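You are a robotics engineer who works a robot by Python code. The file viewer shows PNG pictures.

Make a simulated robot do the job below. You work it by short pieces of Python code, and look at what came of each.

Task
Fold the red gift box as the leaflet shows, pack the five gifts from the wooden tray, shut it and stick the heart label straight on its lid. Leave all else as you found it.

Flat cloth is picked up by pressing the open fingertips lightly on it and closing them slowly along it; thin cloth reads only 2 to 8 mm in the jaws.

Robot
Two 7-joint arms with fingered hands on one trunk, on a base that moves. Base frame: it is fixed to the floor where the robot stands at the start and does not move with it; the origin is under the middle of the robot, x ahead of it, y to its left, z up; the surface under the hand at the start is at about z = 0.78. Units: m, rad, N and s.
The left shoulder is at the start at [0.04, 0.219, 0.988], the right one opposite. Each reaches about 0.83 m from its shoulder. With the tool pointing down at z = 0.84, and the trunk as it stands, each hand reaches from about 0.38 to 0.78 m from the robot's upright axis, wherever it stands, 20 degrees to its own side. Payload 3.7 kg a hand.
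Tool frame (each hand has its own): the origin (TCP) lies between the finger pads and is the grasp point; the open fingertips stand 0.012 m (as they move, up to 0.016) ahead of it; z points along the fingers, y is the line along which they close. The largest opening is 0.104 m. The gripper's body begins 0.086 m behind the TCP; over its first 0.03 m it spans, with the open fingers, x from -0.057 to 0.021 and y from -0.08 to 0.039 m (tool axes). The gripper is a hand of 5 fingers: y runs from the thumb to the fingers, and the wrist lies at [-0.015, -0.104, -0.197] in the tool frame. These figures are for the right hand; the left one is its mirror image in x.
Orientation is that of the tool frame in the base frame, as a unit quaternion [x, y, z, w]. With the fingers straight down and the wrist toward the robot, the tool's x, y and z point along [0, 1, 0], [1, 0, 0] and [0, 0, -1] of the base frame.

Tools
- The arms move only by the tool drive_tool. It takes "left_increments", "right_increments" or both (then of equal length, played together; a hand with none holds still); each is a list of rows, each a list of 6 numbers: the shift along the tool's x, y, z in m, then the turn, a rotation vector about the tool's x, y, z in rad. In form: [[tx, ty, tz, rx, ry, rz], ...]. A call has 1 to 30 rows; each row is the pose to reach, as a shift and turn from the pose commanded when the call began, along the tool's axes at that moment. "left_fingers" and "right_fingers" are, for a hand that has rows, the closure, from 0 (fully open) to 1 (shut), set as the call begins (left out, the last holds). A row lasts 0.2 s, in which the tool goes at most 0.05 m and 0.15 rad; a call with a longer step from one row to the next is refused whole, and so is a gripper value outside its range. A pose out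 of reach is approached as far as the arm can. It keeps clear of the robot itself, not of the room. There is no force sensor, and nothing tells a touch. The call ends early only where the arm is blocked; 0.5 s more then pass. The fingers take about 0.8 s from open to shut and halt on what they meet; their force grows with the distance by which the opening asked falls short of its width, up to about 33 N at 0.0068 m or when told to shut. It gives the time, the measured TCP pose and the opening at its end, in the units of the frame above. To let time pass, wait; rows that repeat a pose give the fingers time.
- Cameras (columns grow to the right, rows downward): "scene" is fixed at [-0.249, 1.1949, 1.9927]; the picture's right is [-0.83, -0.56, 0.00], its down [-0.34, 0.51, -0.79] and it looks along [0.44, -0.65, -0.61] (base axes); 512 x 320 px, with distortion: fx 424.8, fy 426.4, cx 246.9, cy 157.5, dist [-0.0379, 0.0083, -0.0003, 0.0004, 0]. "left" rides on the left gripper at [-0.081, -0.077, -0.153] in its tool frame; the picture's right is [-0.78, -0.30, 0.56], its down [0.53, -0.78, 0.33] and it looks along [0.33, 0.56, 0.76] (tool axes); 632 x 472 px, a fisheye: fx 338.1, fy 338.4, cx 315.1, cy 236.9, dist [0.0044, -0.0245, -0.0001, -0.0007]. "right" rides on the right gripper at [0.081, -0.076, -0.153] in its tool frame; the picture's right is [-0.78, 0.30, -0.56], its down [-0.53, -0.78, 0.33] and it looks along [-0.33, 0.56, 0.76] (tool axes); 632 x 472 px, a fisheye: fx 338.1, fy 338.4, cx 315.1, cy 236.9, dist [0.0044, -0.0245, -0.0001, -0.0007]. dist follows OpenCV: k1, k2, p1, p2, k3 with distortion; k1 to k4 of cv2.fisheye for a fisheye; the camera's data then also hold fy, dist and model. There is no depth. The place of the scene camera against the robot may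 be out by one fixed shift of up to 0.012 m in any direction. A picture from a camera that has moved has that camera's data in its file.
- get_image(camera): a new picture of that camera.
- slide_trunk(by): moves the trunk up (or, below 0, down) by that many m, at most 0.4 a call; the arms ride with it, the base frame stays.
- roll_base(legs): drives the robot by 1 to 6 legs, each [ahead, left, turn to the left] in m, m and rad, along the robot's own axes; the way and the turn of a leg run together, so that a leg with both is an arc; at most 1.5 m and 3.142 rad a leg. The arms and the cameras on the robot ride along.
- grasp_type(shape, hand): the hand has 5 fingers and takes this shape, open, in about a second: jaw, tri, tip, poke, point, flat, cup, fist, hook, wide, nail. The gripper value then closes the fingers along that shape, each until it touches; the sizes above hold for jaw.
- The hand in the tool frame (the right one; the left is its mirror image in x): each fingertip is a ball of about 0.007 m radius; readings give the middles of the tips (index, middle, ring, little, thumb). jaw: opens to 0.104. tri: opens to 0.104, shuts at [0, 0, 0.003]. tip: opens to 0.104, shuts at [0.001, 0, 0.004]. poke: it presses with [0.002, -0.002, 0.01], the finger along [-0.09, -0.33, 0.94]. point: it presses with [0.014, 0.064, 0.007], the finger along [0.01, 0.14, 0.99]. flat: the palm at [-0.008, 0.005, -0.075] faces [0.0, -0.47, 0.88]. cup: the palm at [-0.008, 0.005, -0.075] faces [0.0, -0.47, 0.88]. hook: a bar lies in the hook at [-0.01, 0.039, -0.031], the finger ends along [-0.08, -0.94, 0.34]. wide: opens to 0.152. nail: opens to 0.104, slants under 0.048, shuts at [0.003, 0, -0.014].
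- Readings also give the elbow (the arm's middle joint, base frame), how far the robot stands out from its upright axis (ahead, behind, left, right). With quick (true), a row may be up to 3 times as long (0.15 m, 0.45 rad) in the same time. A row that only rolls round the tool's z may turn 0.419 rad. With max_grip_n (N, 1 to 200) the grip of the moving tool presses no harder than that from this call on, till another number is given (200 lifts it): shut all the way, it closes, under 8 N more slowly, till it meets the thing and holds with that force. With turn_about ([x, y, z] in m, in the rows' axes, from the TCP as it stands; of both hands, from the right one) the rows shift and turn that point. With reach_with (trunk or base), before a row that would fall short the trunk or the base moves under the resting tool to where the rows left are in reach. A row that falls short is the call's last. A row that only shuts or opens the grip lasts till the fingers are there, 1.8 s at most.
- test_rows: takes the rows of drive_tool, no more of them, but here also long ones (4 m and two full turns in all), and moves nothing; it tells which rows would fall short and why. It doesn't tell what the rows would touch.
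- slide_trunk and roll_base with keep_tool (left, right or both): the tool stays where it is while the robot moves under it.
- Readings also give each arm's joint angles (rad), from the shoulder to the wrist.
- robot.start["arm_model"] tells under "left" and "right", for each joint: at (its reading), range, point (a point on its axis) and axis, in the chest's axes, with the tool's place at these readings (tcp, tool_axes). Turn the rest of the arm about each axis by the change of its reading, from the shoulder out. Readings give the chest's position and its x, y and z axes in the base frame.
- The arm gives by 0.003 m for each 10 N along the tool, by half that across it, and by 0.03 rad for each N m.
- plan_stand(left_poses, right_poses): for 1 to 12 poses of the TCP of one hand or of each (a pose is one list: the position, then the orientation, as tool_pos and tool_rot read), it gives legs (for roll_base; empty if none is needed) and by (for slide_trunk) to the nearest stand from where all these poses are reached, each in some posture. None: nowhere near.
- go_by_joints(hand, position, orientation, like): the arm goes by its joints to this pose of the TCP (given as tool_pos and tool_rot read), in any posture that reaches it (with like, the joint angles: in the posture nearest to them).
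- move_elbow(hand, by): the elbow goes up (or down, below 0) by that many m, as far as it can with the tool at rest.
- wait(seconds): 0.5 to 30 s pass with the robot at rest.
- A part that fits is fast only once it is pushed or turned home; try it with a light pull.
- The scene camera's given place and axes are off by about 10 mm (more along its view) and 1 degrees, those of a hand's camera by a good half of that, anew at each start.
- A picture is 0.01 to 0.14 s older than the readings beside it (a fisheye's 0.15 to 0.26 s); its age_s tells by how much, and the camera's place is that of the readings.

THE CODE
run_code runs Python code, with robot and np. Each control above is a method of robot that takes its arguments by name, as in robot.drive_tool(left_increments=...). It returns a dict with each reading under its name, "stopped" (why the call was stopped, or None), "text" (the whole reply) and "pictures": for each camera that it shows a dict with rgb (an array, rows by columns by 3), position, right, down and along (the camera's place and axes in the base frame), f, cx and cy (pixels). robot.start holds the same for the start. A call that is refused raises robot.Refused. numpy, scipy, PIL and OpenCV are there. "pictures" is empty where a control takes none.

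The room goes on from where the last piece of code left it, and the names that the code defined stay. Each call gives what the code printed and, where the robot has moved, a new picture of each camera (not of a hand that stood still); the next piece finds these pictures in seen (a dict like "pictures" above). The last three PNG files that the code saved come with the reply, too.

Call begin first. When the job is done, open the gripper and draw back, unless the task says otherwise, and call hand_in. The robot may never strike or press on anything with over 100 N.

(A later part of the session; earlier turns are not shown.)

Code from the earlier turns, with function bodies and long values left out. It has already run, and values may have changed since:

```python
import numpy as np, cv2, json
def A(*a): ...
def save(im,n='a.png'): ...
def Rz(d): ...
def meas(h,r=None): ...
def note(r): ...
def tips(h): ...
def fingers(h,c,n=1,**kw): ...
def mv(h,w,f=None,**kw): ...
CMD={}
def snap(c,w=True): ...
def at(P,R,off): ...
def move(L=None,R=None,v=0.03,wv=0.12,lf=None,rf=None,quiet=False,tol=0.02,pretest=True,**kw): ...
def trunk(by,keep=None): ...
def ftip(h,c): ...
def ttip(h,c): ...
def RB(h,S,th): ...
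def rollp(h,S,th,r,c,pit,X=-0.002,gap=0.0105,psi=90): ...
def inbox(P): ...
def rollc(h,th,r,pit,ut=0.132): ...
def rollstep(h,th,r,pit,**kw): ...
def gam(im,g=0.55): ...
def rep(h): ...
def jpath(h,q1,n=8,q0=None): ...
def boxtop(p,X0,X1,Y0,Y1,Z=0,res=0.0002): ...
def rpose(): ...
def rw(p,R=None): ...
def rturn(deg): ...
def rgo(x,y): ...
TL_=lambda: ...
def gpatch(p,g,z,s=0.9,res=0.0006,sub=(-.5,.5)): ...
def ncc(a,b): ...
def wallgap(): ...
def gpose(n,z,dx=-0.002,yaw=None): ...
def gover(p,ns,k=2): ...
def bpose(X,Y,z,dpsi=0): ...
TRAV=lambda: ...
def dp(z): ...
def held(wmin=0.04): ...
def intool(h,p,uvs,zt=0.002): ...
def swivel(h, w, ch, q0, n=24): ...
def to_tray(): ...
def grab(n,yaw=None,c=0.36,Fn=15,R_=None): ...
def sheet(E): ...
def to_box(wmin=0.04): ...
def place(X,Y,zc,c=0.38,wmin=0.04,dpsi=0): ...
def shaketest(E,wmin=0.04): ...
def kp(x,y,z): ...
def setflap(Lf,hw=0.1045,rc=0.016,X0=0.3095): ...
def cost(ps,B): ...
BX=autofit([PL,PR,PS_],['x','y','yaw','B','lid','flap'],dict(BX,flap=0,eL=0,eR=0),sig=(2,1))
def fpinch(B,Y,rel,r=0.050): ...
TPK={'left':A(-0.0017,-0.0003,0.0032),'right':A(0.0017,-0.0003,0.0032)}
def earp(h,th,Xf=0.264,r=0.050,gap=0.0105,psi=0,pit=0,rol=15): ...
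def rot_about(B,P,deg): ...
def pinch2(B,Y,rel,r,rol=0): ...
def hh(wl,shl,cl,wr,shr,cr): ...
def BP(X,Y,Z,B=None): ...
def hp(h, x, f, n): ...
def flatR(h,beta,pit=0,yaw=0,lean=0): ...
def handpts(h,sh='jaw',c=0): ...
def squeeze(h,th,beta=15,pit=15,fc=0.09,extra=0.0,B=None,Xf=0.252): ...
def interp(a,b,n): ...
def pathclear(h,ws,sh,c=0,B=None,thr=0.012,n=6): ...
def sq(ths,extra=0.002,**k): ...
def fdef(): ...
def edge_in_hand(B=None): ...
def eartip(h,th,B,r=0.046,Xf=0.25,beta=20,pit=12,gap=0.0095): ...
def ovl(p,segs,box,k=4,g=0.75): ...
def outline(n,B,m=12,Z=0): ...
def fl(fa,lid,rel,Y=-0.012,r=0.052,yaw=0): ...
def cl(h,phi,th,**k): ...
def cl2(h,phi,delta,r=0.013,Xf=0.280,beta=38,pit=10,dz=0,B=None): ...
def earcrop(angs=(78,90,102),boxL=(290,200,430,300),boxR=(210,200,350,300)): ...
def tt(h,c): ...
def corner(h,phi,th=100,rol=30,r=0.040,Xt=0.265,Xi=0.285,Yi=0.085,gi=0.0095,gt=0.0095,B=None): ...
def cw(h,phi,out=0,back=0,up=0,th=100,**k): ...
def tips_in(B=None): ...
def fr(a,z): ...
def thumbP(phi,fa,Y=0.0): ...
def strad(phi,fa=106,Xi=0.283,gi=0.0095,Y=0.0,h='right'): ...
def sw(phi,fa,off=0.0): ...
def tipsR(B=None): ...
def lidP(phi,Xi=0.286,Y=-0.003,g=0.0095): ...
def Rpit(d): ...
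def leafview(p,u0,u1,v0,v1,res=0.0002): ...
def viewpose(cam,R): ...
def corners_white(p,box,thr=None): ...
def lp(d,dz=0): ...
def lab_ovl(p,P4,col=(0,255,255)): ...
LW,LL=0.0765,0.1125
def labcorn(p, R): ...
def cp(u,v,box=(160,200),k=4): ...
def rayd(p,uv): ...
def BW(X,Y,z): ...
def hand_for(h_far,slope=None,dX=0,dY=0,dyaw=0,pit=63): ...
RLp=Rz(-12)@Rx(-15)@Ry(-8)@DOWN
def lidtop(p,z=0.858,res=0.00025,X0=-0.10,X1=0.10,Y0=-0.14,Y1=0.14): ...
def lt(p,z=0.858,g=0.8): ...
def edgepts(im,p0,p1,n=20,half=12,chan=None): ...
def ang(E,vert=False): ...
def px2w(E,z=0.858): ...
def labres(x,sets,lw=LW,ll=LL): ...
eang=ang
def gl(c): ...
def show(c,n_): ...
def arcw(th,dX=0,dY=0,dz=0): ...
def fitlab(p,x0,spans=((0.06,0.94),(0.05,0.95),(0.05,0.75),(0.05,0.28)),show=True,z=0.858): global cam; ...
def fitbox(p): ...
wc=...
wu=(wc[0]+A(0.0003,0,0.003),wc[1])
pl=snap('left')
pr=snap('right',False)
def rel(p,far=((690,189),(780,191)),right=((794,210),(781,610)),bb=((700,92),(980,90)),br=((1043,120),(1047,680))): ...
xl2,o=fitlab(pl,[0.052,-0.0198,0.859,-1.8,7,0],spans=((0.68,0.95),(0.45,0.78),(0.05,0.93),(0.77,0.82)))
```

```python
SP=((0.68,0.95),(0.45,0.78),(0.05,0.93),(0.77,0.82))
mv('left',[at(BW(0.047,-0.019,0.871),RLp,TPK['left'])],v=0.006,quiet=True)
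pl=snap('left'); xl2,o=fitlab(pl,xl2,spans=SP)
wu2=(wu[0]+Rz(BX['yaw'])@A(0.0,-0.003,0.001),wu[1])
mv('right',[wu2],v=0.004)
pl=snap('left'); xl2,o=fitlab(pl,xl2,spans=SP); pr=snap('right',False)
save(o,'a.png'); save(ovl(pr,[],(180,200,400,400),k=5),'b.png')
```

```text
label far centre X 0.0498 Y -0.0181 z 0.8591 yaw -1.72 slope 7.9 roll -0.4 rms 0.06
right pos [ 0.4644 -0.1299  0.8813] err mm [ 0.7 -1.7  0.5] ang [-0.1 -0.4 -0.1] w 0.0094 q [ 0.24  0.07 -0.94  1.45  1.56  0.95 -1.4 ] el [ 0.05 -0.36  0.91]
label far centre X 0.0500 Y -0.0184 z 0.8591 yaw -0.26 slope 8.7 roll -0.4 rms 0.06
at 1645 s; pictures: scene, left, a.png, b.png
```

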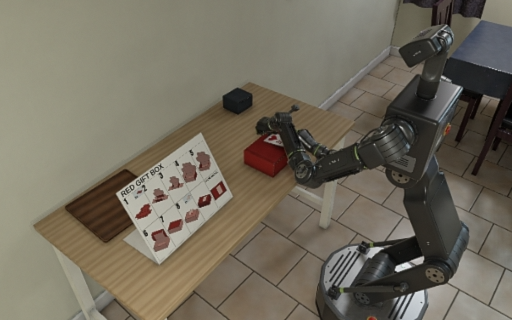

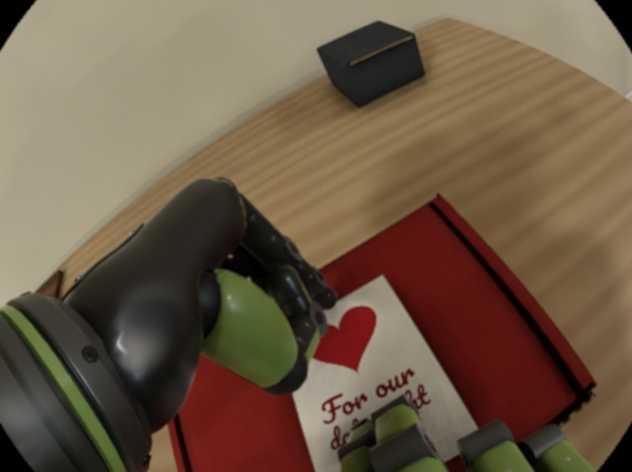

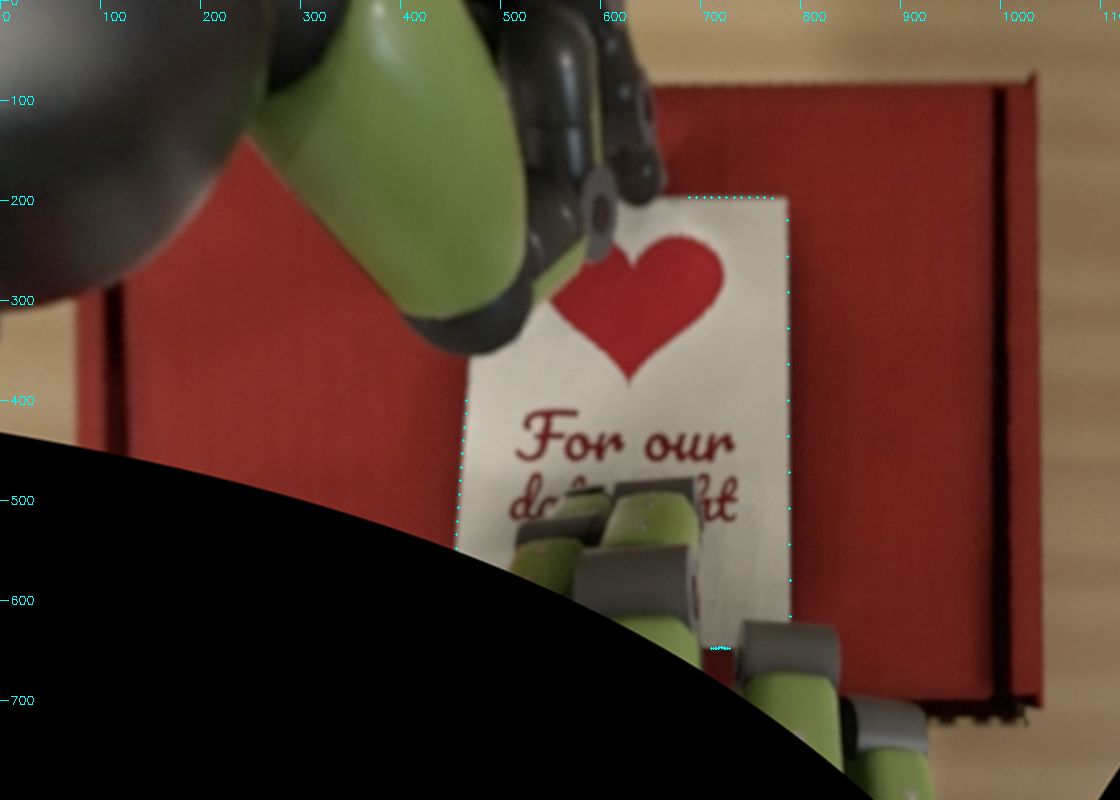

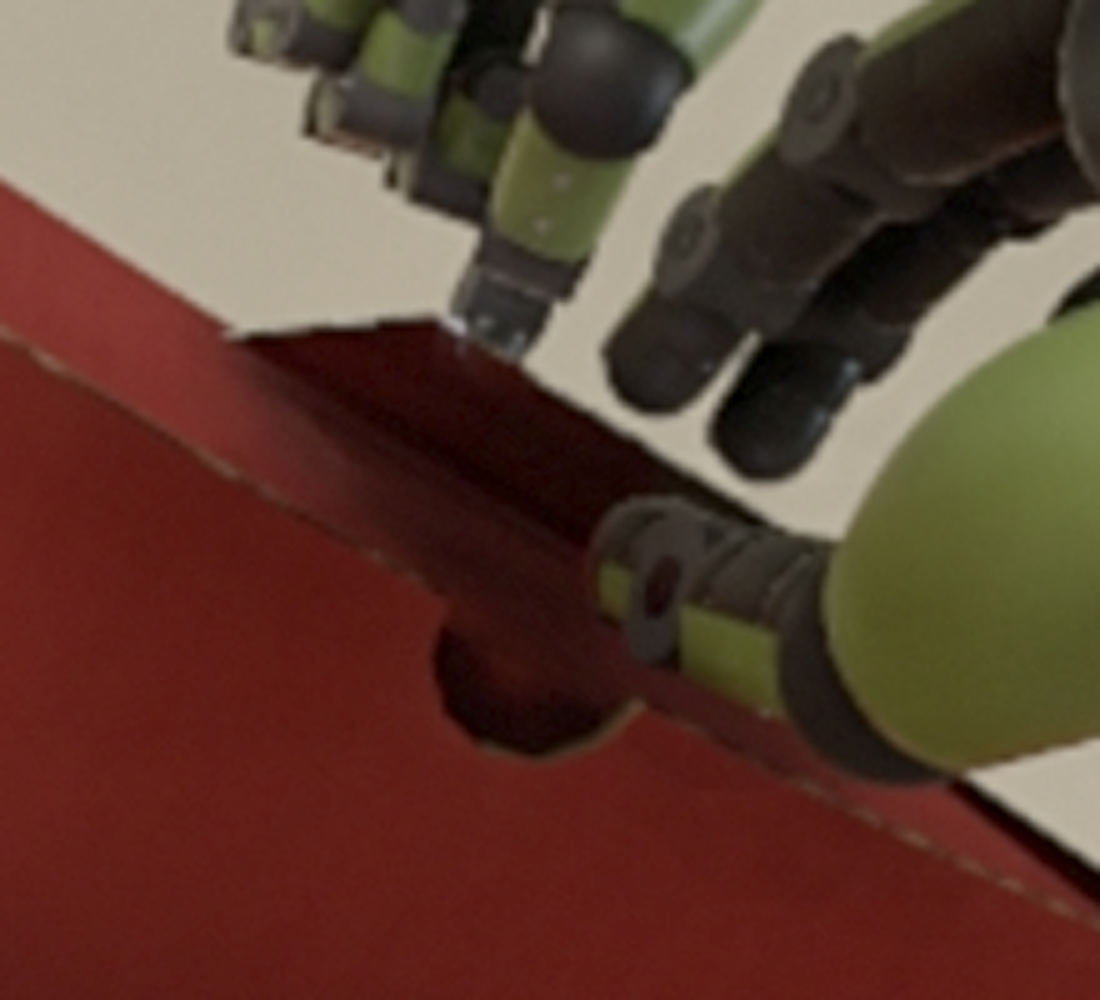

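```python
def boxref(p):
    im=lidtop(p)
    b=eang(edgepts(im,(700,88),(980,86),half=14)); r=eang(edgepts(im,(1040,120),(1044,680),half=14),1); l=eang(edgepts(im,(82,310),(84,430),8,half=18),1)
    return b,r,l
def report(p,x0,spans=SP):
    x,o=fitlab(p,x0,spans=spans); b,r,l=boxref(p)
    Xb=0.10-b[1]*0.00025; Yc=0.14-(r[1]+l[1])/2*0.00025; by=(b[0]+r[0])/2
    Yl=x[1]-LL/2*np.sin(np.radians(x[3]))
    # far edge as seen on the reference plane
    im=lidtop(p)
    print('  vs box: gap to back edge %.1f mm (aim 22), centre Y %.1f mm (aim -19.5), turn %.2f deg'%((Xb-x[0])*1000,(Yl-Yc)*1000,x[3]-by),np.round([b[0],r[0],b[1],r[1],l[1]],1))
    return x,o
wu3=(wu2[0]+Rz(BX['yaw'])@A(0.006,-0.0015,-0.001),wu2[1])
mv('left',[at(BW(0.047,-0.019,0.874),RLp,TPK['left'])],v=0.006,quiet=True)
mv('right',[wu3],v=0.004)
pl=snap('left'); xl2,o=report(pl,xl2+A(0.004,0,0,0.5,0,0))
save(o,'a.png')
```

```text
right pos [ 0.4702 -0.1302  0.8806] err mm [ 0.6 -0.1  0.8] ang [-0.1 -0.4 -0. ] w 0.0094 q [ 0.25  0.07 -0.94  1.43  1.56  0.94 -1.38] el [ 0.05 -0.35  0.91]
label far centre X 0.0540 Y -0.0200 z 0.8569 yaw 0.76 slope 8.0 roll -0.6 rms 0.13
  vs box: gap to back edge 23.2 mm (aim 22), centre Y -18.6 mm (aim -19.5), turn 0.13 deg [   0.6    0.7   91.1 1044.4   92.9]
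at 1647 s; pictures: scene, right, a.png
```

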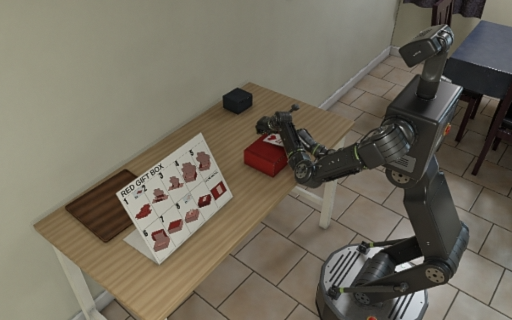

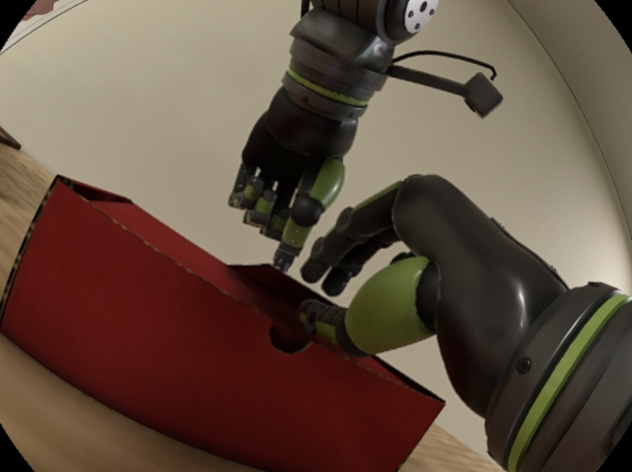

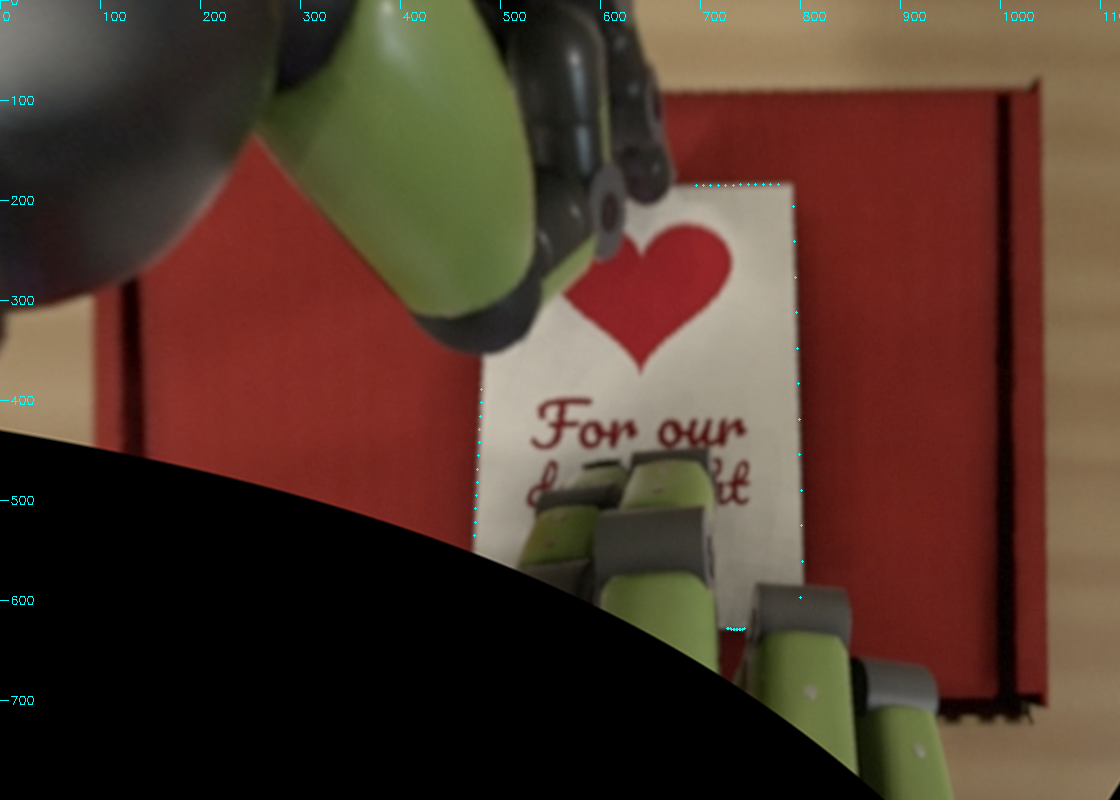

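```python
wu4=(wu3[0]+Rz(BX['yaw'])@A(0.002,0,-0.001),wu3[1])
mv('right',[wu4],v=0.004)
pl=snap('left'); xl2,o=report(pl,xl2+A(0.002,0,0,0,0,0))
for z in (0.870,0.8685,0.8672):
    mv('left',[at(BW(0.046,-0.019,z),RLp,TPK['left'])],v=0.005,quiet=True)
    note(robot.wait(seconds=0.5))
    print(z,np.round((meas('left')[0]-CMD['left'][0])*1000,1),tips('left')[0], np.round(1000*meas('left')[1].T@(tips('left')[0]-meas('left')[0]),1))
pl=snap('left'); xl2,o=report(pl,xl2)
save(o,'a.png'); print(tips('right'))
```

```text
right pos [ 0.4718 -0.1322  0.8796] err mm [ 0.2 -2.   0.8] ang [-0.1 -0.4 -0. ] w 0.0094 q [ 0.26  0.07 -0.94  1.43  1.56  0.94 -1.38] el [ 0.05 -0.36  0.91]
label far centre X 0.0547 Y -0.0198 z 0.8569 yaw 0.83 slope 8.0 roll -0.6 rms 0.06
  vs box: gap to back edge 22.5 mm (aim 22), centre Y -18.4 mm (aim -19.5), turn 0.20 deg [   0.6    0.6   91.  1044.6   93.3]
0.87 [-0.4 -0.4  0.6] [ 0.5546 -0.1351  0.8714] [-3.7  0.4  3. ]
0.8685 [ 0.2 -0.1  1.7] [ 0.5552 -0.1348  0.871 ] [-3.7  0.4  3. ]
0.8672 [-0.5  0.   0.1] [ 0.5545 -0.1347  0.8681] [-3.7  0.4  3. ]
label far centre X 0.0541 Y -0.0197 z 0.8592 yaw 0.82 slope 7.8 roll -0.4 rms 0.08
  vs box: gap to back edge 24.1 mm (aim 22), centre Y -19.1 mm (aim -19.5), turn 0.21 deg [   0.6    0.6   87.2 1047.    83.8]
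[[ 0.4806 -0.1234  0.8872]
 [ 0.4795 -0.1413  0.8869]
 [ 0.4175 -0.154   0.8979]
 [ 0.4109 -0.1649  0.9005]
 [ 0.4694 -0.1326  0.8671]]
at 1652 s; pictures: scene, left, a.png
```

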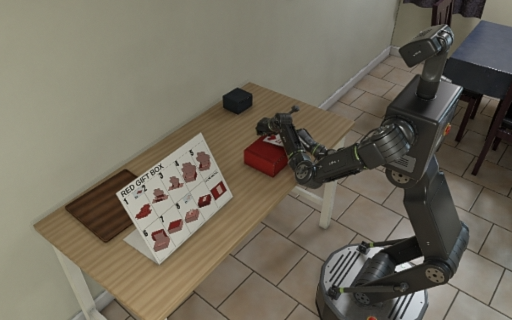

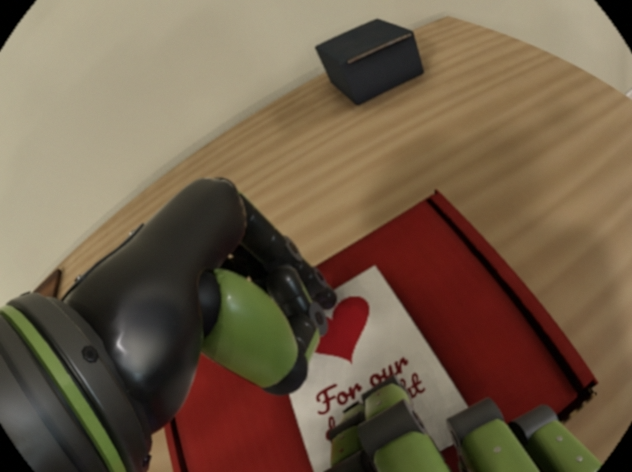

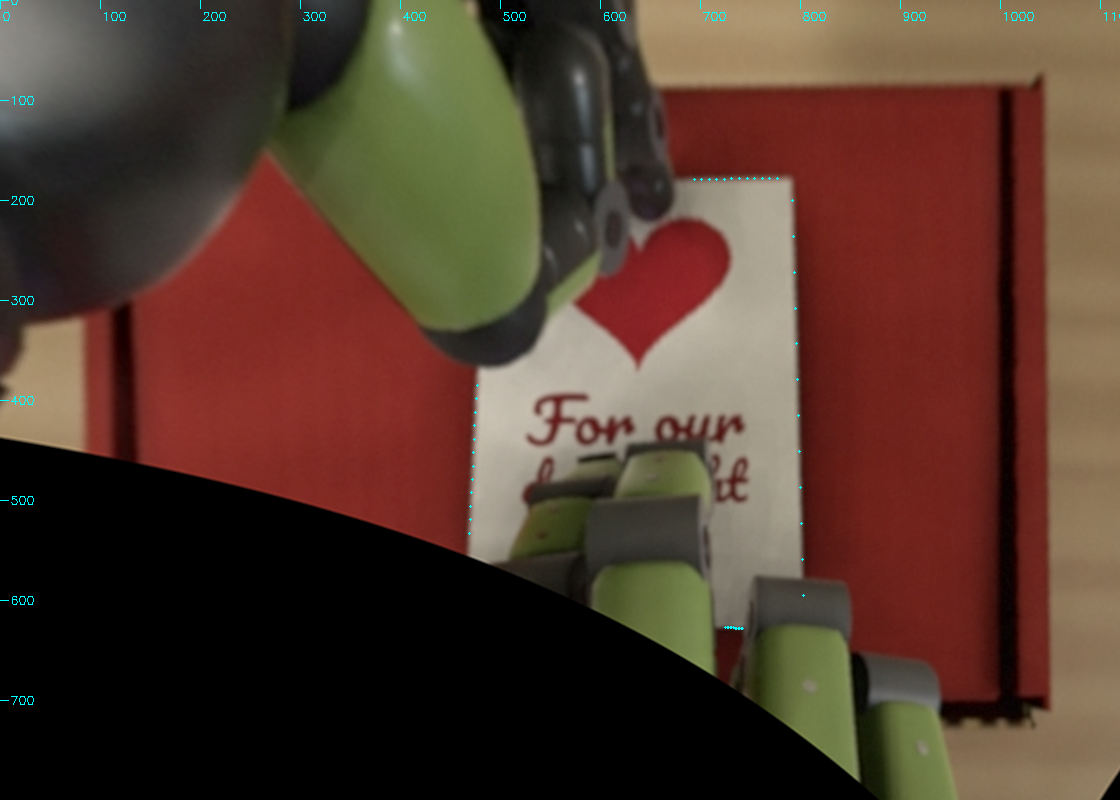

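```python
mv('left',[at(BW(0.0463,-0.019,0.866),RLp,TPK['left'])],v=0.004,quiet=True)
note(robot.wait(seconds=0.5))
print(np.round((meas('left')[0]-CMD['left'][0])*1000,1),tips('left')[0], np.round(1000*meas('left')[1].T@(tips('left')[0]-meas('left')[0]),1))
pl=snap('left'); xl2,o=report(pl,xl2)
wu5=(wu4[0]+Rz(BX['yaw'])@A(-0.004,0,0),wu4[1])
mv('right',[wu5],v=0.005)
pl=snap('left'); xl2,o=report(pl,xl2); pr=snap('right',False)
print(np.round((meas('left')[0]-CMD['left'][0])*1000,1),tips('left')[0])
save(o,'a.png'); save(ovl(pr,[],(180,200,400,400),k=5),'b.png')
```

```text
[-0.3 -0.2  1.5] [ 0.5537 -0.1338  0.8688] [-3.1 -1.   2.1]
label far centre X 0.0540 Y -0.0190 z 0.8588 yaw 0.56 slope 8.0 roll -0.7 rms 0.09
  vs box: gap to back edge 24.6 mm (aim 22), centre Y -18.5 mm (aim -19.5), turn -0.11 deg [   0.7    0.6   85.6 1045.6   83.4]
right pos [ 0.4678 -0.1312  0.879 ] err mm [ 0.2 -1.2  0.2] ang [-0.1 -0.4 -0. ] w 0.0094 q [ 0.24  0.07 -0.94  1.44  1.55  0.95 -1.39] el [ 0.05 -0.35  0.91]
label far centre X 0.0542 Y -0.0188 z 0.8585 yaw 0.67 slope 7.5 roll -0.6 rms 0.06
  vs box: gap to back edge 24.3 mm (aim 22), centre Y -18.4 mm (aim -19.5), turn -0.02 deg [   0.7    0.7   86.2 1044.5   84. ]
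[ 0.1 -0.6  1.7] [ 0.5601 -0.1341  0.8672]
at 1655 s; pictures: scene, right, a.png, b.png
```

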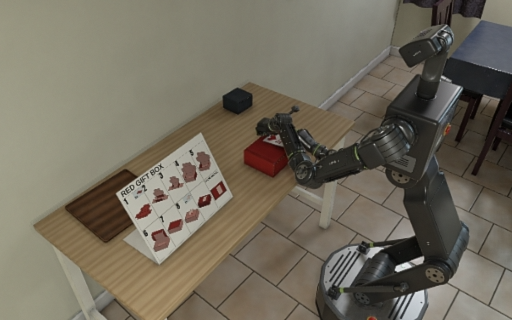

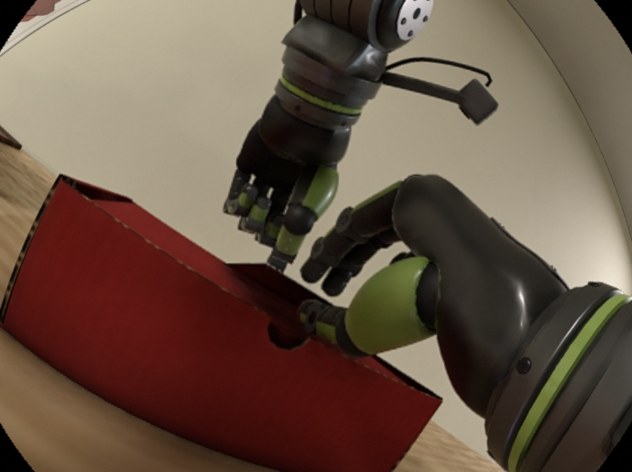

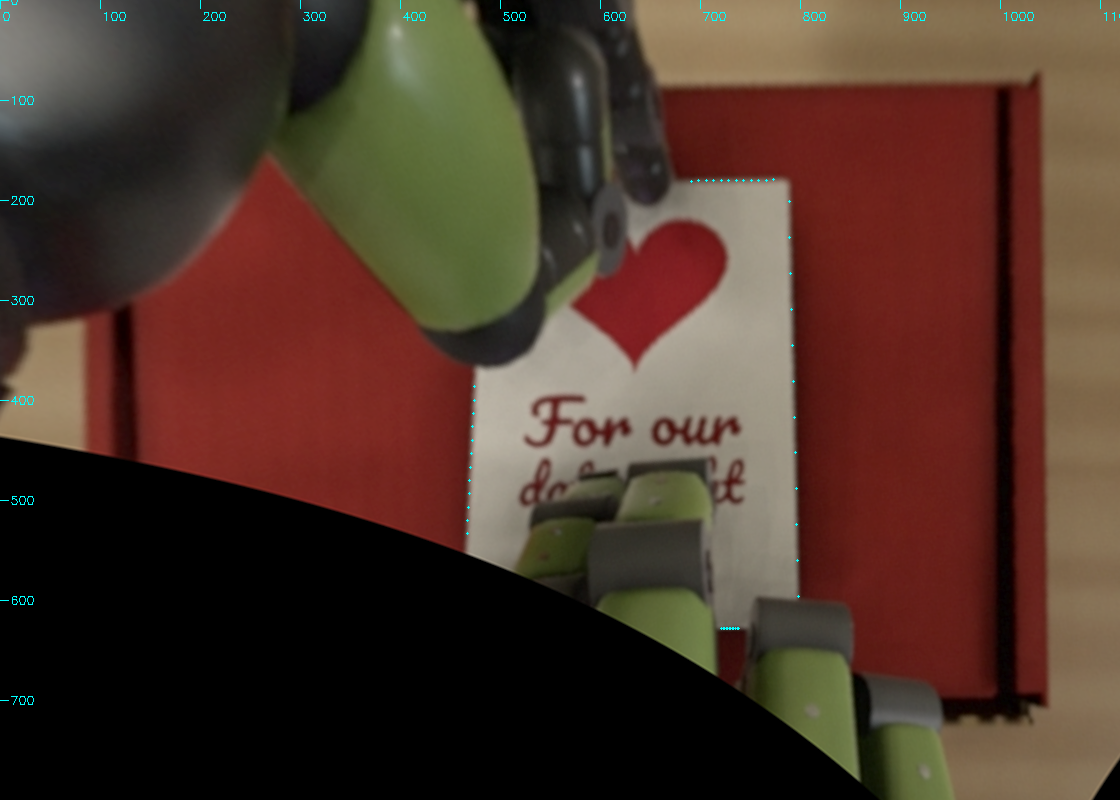

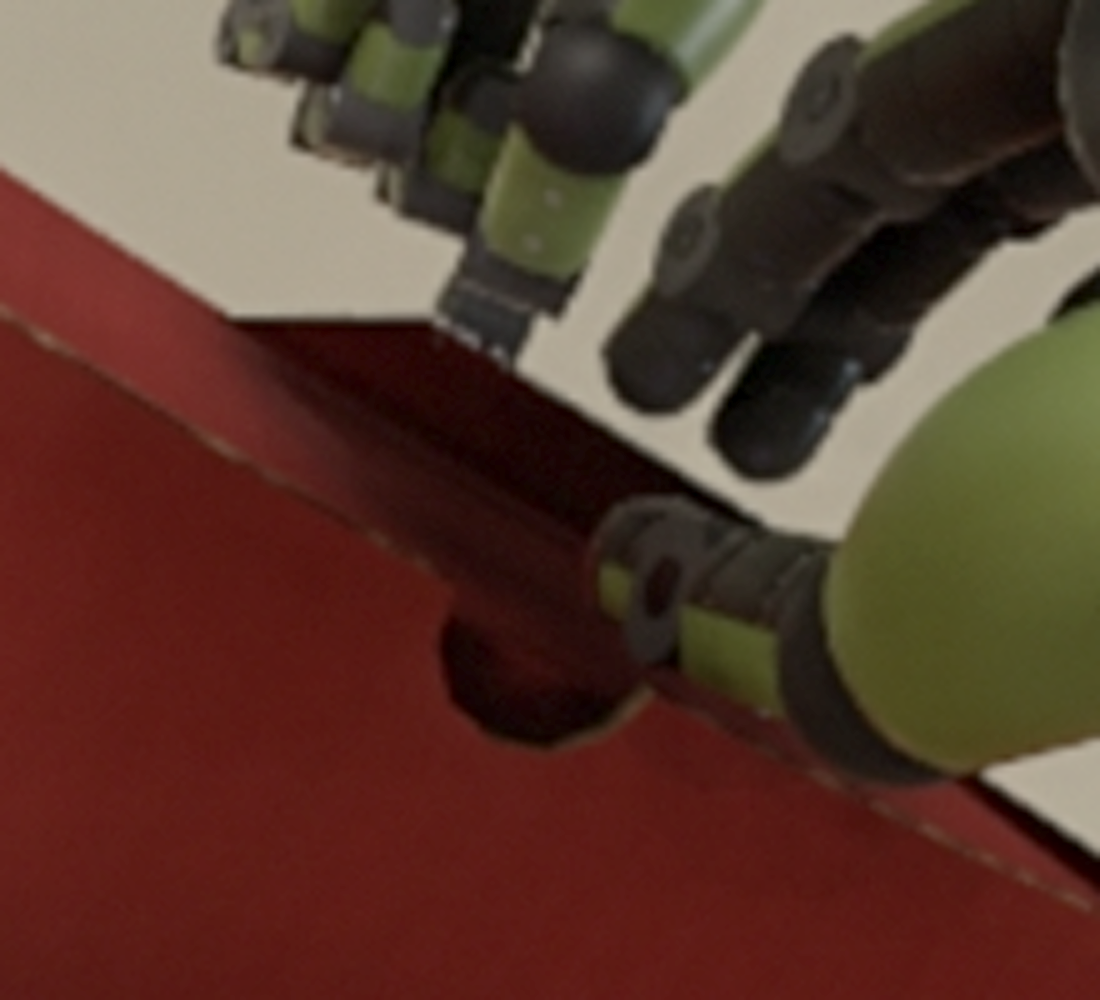

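```python
for dx in (-0.010,-0.016,-0.022,-0.03):
    w_=(wu4[0]+Rz(BX['yaw'])@A(dx,0,0),wu4[1])
    mv('right',[w_],v=0.005,quiet=True)
    pl=snap('left'); xl2,o=report(pl,xl2,spans=((0.68,0.95),(0.45,0.78),(0.05,0.85),(0.77,0.82)))
    print(dx,np.round((meas('left')[0]-CMD['left'][0])*1000,1),tips('left')[0])
pr=snap('right',False)
save(o,'a.png'); save(ovl(pr,[],(180,200,400,400),k=5),'b.png')
```

```text
label far centre X 0.0516 Y -0.0188 z 0.8551 yaw 0.79 slope 9.6 roll 0.2 rms 0.20
  vs box: gap to back edge 26.9 mm (aim 22), centre Y -18.4 mm (aim -19.5), turn 0.12 deg [   0.7    0.6   86.1 1045.2   84. ]
-0.01 [-0.8 -1.   0.2] [ 0.5538 -0.1344  0.8668]
label far centre X 0.0486 Y -0.0186 z 0.8586 yaw 0.51 slope 6.7 roll -0.4 rms 0.08
  vs box: gap to back edge 29.8 mm (aim 22), centre Y -18.0 mm (aim -19.5), turn -0.19 deg [   0.7    0.7   86.4 1044.6   84. ]
-0.016 [-0.8 -1.   0.3] [ 0.5538 -0.1344  0.8669]
label far centre X 0.0484 Y -0.0186 z 0.8587 yaw 0.46 slope 6.4 roll -0.4 rms 0.08
  vs box: gap to back edge 30.0 mm (aim 22), centre Y -18.0 mm (aim -19.5), turn -0.21 deg [   0.7    0.6   86.4 1044.9   83.8]
-0.022 [-0.8 -1.1  0.4] [ 0.5538 -0.1345  0.867 ]
label far centre X 0.0485 Y -0.0186 z 0.8587 yaw 0.52 slope 5.3 roll -0.5 rms 0.08
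  vs box: gap to back edge 29.9 mm (aim 22), centre Y -18.0 mm (aim -19.5), turn -0.19 deg [   0.8    0.7   86.5 1044.8   84. ]
-0.03 [-0.8 -1.   0.3] [ 0.5538 -0.1344  0.8669]
at 1660 s; pictures: scene, right, a.png, b.png
```

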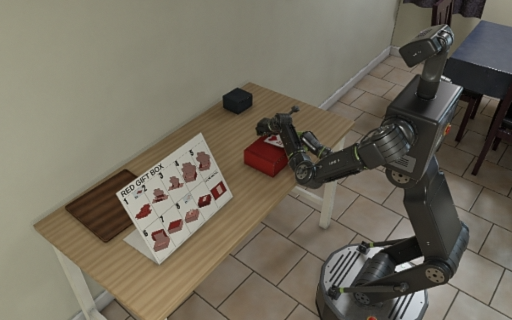

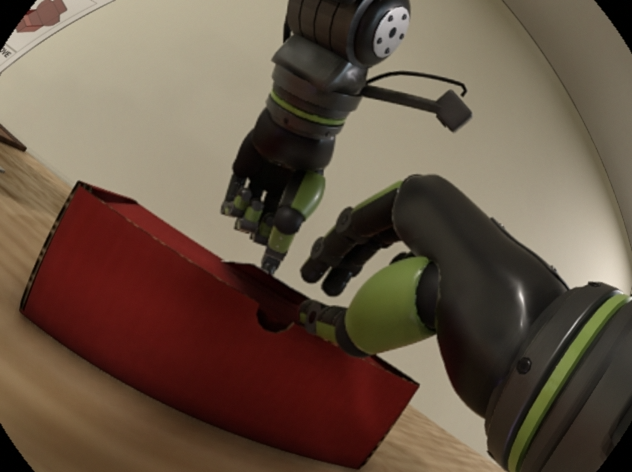

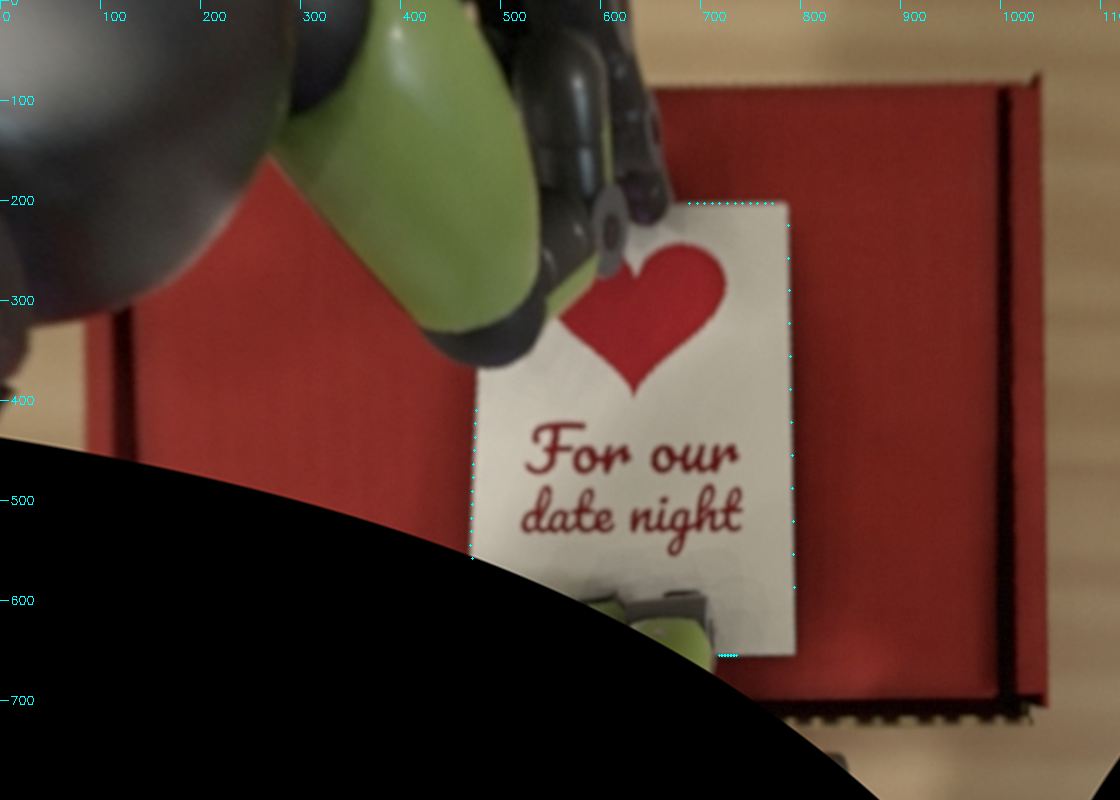

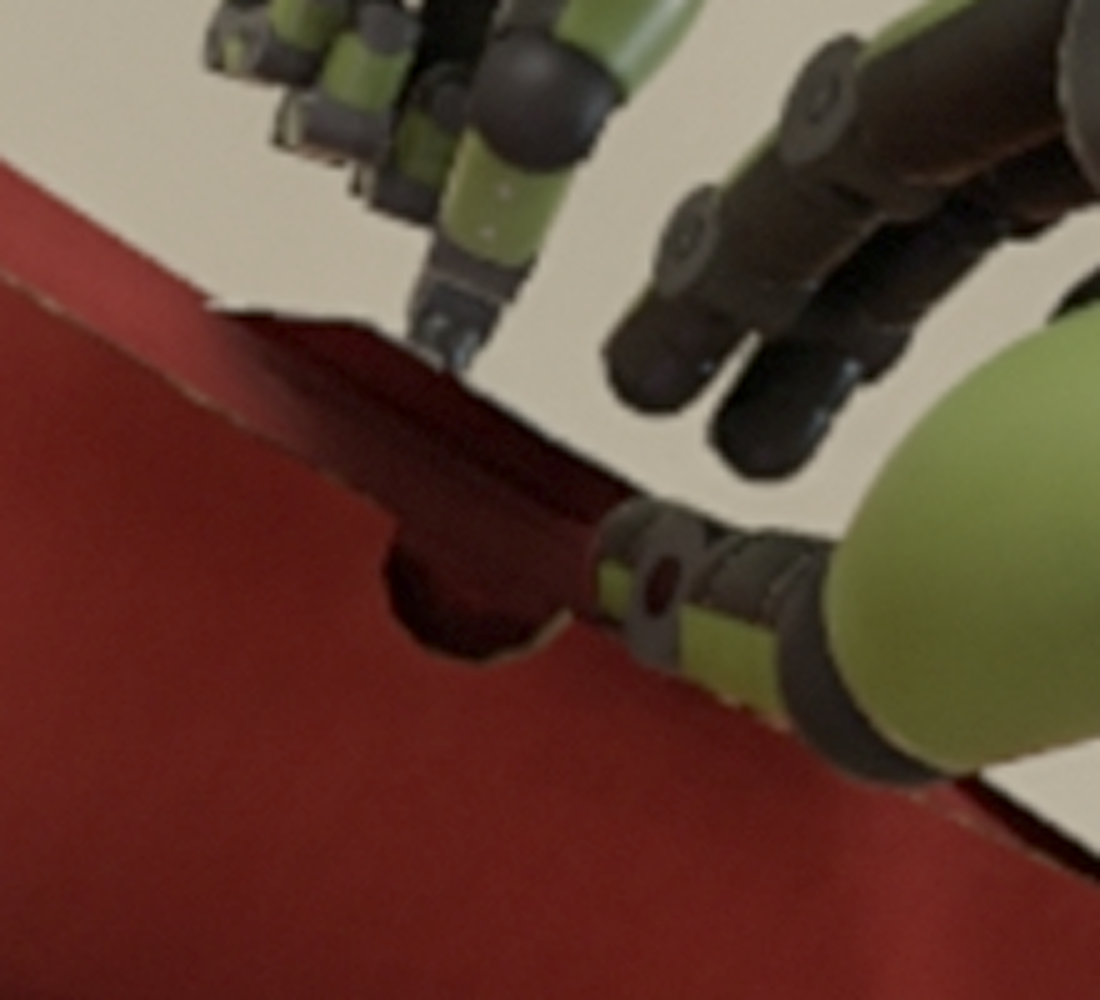

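```python
SP2=((0.68,0.95),(0.45,0.78),(0.05,0.9),(0.82,0.95))
wr_=CMD['right']; wl_=CMD['left']; fw=Rz(BX['yaw'])@A(1,0,0); lf_=Rz(BX['yaw'])@A(0,1,0)
move(L=[(wl_[0]+fw*0.007-lf_*0.001,wl_[1])],R=[(wr_[0]+fw*0.008-lf_*0.001,wr_[1])],v=0.005)
pl=snap('left'); xl2,o=report(pl,xl2+A(0.005,0,0,0,0,0),spans=SP2); pr=snap('right',False)
print(np.round((meas('left')[0]-CMD['left'][0])*1000,1),tips('left')[0])
save(o,'a.png'); save(ovl(pr,[],(180,200,400,400),k=5),'b.png')
```

```text
left pos [ 0.5617 -0.1333  0.8694] err mm [-0.7 -1.5  0.7] ang [ 0.2 -0.1 -0.2] w 0.0002 q [ 0.8   0.2  -0.79  1.26  0.45 -0.96  0.65] el [0.22 0.13 1.  ]
right pos [ 0.4504 -0.1313  0.8792] err mm [ 0.9 -1.4  0.4] ang [-0.1 -0.4 -0.1] w 0.0094 q [ 0.2   0.09 -0.94  1.49  1.54  0.96 -1.4 ] el [ 0.04 -0.36  0.91]
label far centre X 0.0545 Y -0.0171 z 0.8583 yaw 1.72 slope 5.7 roll -0.7 rms 0.24
  vs box: gap to back edge 23.4 mm (aim 22), centre Y -17.9 mm (aim -19.5), turn 1.02 deg [   0.8    0.6   88.3 1041.1   86.1]
[-0.8 -1.6  0.9] [ 0.5608 -0.1365  0.8675]
at 1661 s; pictures: scene, right, left, a.png, b.png
```

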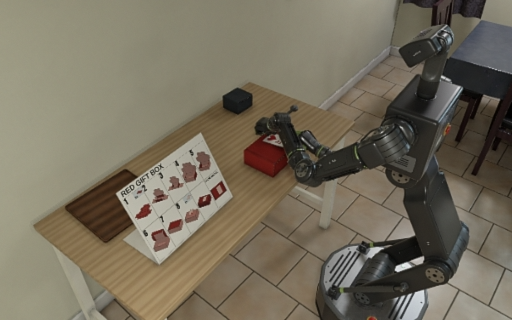

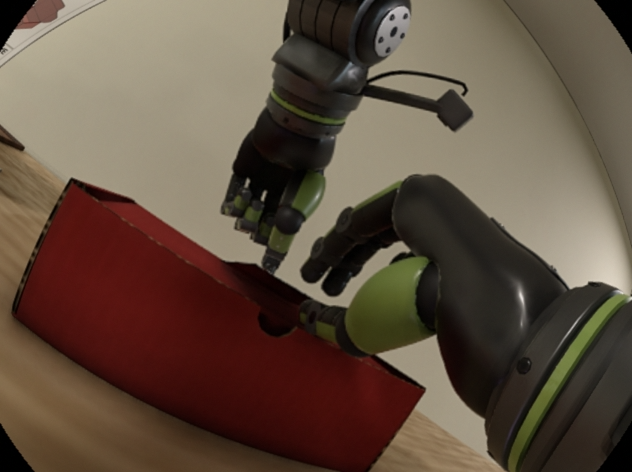

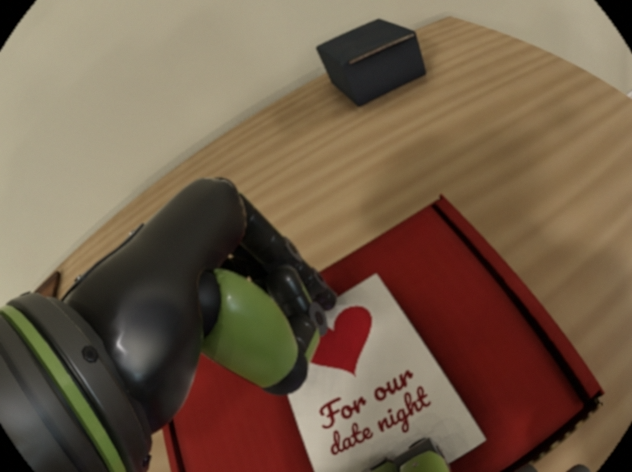

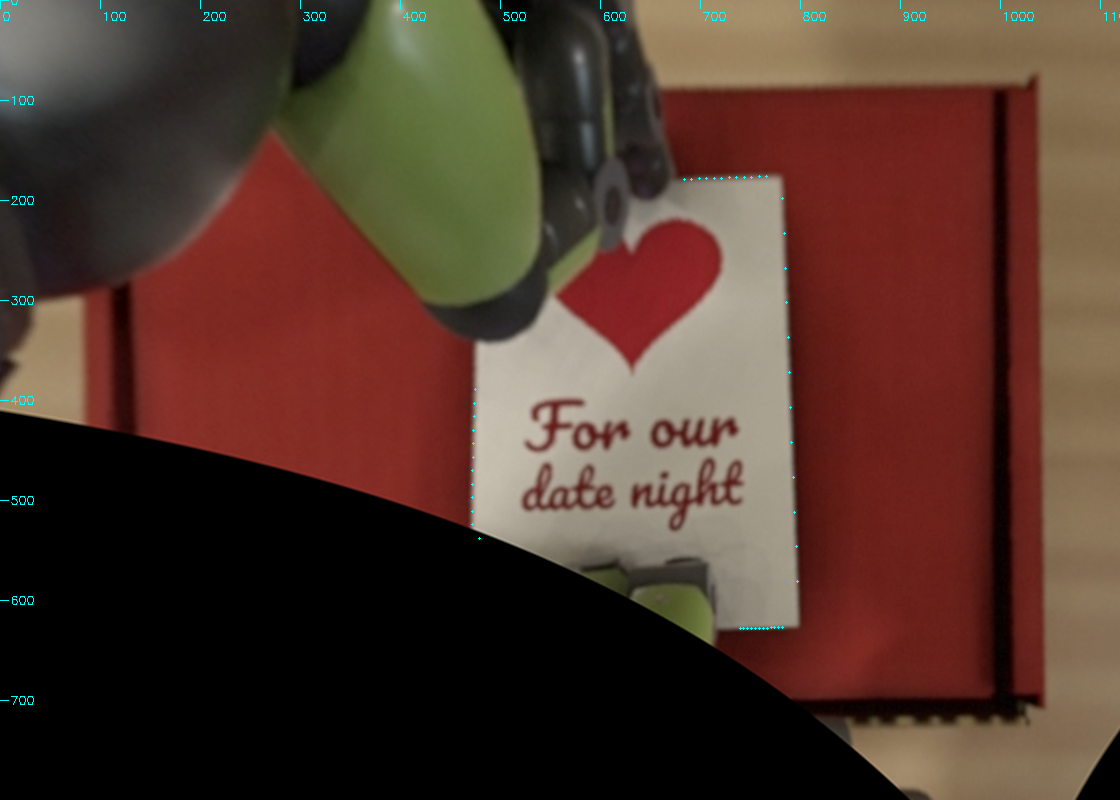

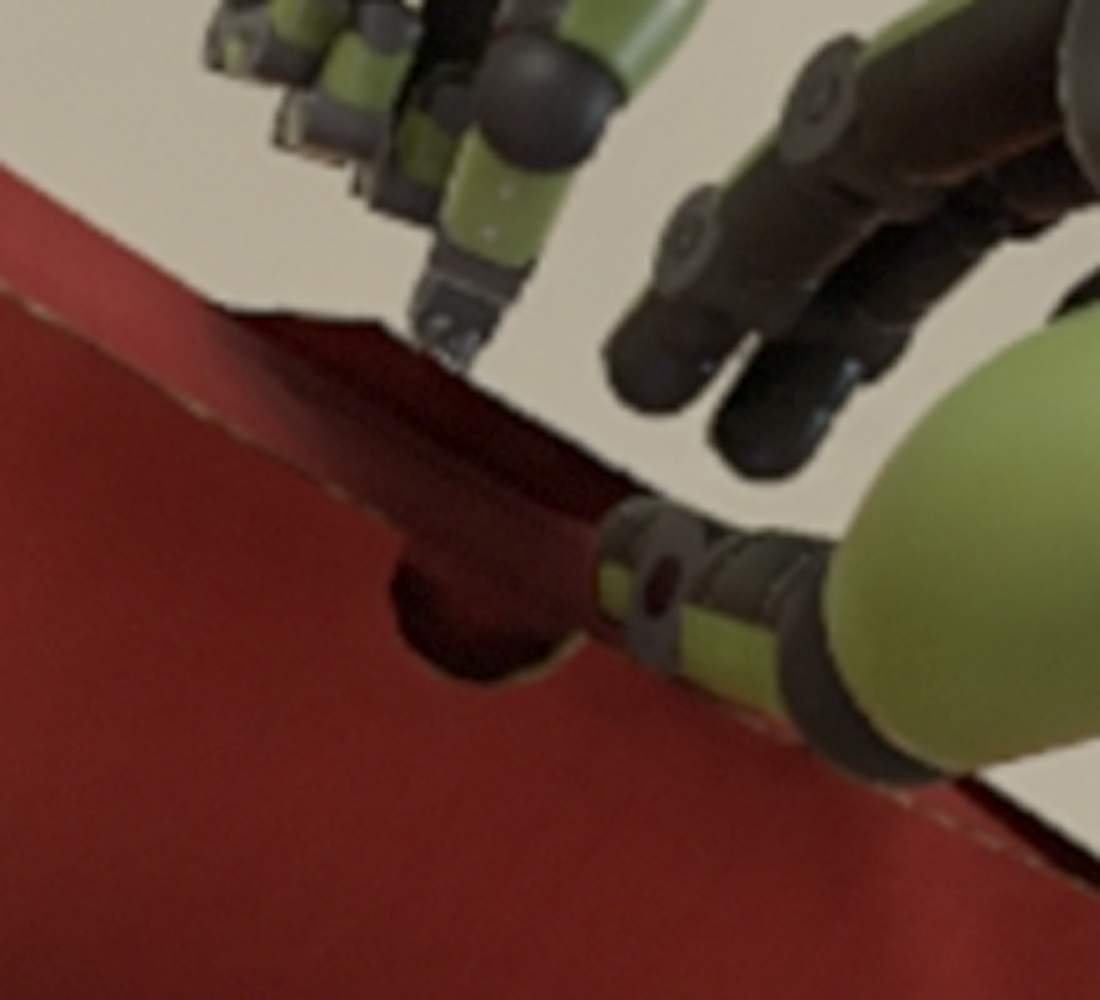

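```python
SP2=((0.68,0.95),(0.45,0.74),(0.05,0.9),(0.82,0.95))
for i in range(3):
    wl_=CMD['left']
    mv('left',[(wl_[0]-lf_*0.0015+fw*0.0004,wl_[1])],v=0.004,quiet=True)
    pl=snap('left'); xl2,o=report(pl,xl2,spans=SP2)
    print(np.round((meas('left')[0]-CMD['left'][0])*1000,1),tips('left')[0])
    if xl2[3]-0.68<0.35: break
save(o,'a.png')
```

```text
label far centre X 0.0543 Y -0.0184 z 0.8581 yaw 1.67 slope 6.0 roll -0.9 rms 0.06
  vs box: gap to back edge 23.3 mm (aim 22), centre Y -17.8 mm (aim -19.5), turn 1.06 deg [   0.6    0.6   89.7 1045.9   91.9]
[0.4 1.6 1.8] [ 0.5624 -0.1339  0.8684]
label far centre X 0.0536 Y -0.0185 z 0.8582 yaw 1.62 slope 6.3 roll -1.4 rms 0.06
  vs box: gap to back edge 23.5 mm (aim 22), centre Y -17.7 mm (aim -19.5), turn 1.01 deg [   0.7    0.6   91.7 1046.7   91.9]
[1.  1.3 1.2] [ 0.5633 -0.1357  0.8678]
label far centre X 0.0540 Y -0.0184 z 0.8574 yaw 1.64 slope 6.3 roll -1.4 rms 0.16
code252:12: RuntimeWarning: invalid value encountered in divide
  out.append(c+nn*(wgt@s)/wgt.sum())
Traceback (most recent call last):
  File "code275", line 5, in <module>
    pl=snap('left'); xl2,o=report(pl,xl2,spans=SP2)
                           ~~~~~~^^^^^^^^^^^^^^^^^^
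  File "code270", line 6, in report
    x,o=fitlab(p,x0,spans=spans); b,r,l=boxref(p)
                                        ~~~~~~^^^
  File "code270", line 3, in boxref
    b=eang(edgepts(im,(700,88),(980,86),half=14)); r=eang(edgepts(im,(1040,120),(1044,680),half=14),1); l=eang(edgepts(im,(82,310),(84,430),8,half=18),1)
                                                                                                          ~~~~^^^^^^^^^^^^^^^^^^^^^^^^^^^^^^^^^^^^^^^^^^^
  File "code252", line 15, in ang
    if vert: k=np.polyfit(E[:,1],E[:,0],1); return np.degrees(np.arctan(k[0])), np.polyval(k,400), np.std(E[:,0]-np.polyval(k,E[:,1]))
               ~~~~~~~~~~^^^^^^^^^^^^^^^^^
numpy.linalg.LinAlgError: SVD did not converge in Linear Least Squares
at 1664 s; pictures: scene, left
```

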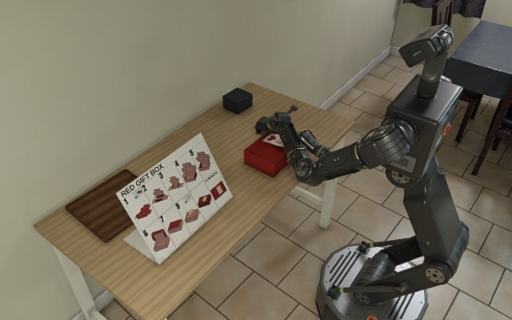

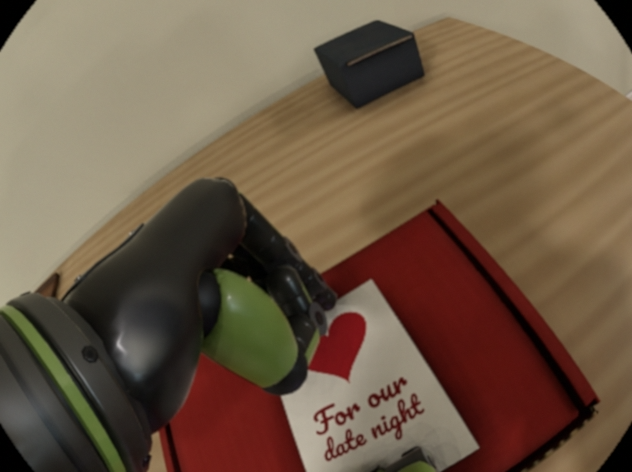

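```python
def boxref(p):
    im=lidtop(p)
    b=eang(edgepts(im,(720,88),(980,86),half=14)); r=eang(edgepts(im,(1040,120),(1044,680),half=14),1); l=eang(edgepts(im,(86,335),(86,390),6,half=18),1)
    return b,r,l
mv('left',[(CMD['left'][0]+A(0,0,0.006),RLp),at(BW(0.045,-0.017,0.873),RLp,TPK['left']),at(BW(0.045,-0.017,0.8655),RLp,TPK['left'])],v=0.006,quiet=True)
pl=snap('left'); xl2,o=report(pl,xl2,spans=SP2)
print(np.round((meas('left')[0]-CMD['left'][0])*1000,1),tips('left')[0])
for i in range(3):
    if xl2[3]-0.65<0.35: break
    wl_=CMD['left']
    mv('left',[(wl_[0]-lf_*0.0013,wl_[1])],v=0.004,quiet=True)
    pl=snap('left'); xl2,o=report(pl,xl2,spans=SP2)
    print(np.round((meas('left')[0]-CMD['left'][0])*1000,1),tips('left')[0])
save(o,'a.png')
```

```text
label far centre X 0.0554 Y -0.0178 z 0.8581 yaw 1.68 slope 5.5 roll -0.7 rms 0.07
  vs box: gap to back edge 22.9 mm (aim 22), centre Y -18.3 mm (aim -19.5), turn 1.14 deg [   0.6    0.5   86.7 1043.    86. ]
[ 1.2 -0.5  1.6] [ 0.5547 -0.1316  0.8667]
label far centre X 0.0540 Y -0.0176 z 0.8578 yaw 1.77 slope 5.7 roll -0.6 rms 0.07
  vs box: gap to back edge 22.6 mm (aim 22), centre Y -18.4 mm (aim -19.5), turn 1.13 deg [   0.7    0.6   93.5 1041.7   85.7]
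[0.4 1.3 2.7] [ 0.5557 -0.1312  0.869 ]
label far centre X 0.0557 Y -0.0182 z 0.8569 yaw 1.72 slope 5.6 roll -0.7 rms 0.07
  vs box: gap to back edge 22.1 mm (aim 22), centre Y -18.1 mm (aim -19.5), turn 1.07 deg [   0.7    0.6   88.4 1042.3   92.3]
[-0.3 -1.3  2.1] [ 0.5534 -0.1349  0.8677]
label far centre X 0.0539 Y -0.0181 z 0.8584 yaw 1.70 slope 5.7 roll -0.7 rms 0.07
  vs box: gap to back edge 23.4 mm (aim 22), centre Y -18.5 mm (aim -19.5), turn 1.09 deg [   0.6    0.6   90.7 1044.7   85.7]
[ 0.3 -0.6  0.7] [ 0.5476 -0.1357  0.8694]
at 1670 s; pictures: scene, left, a.png
```

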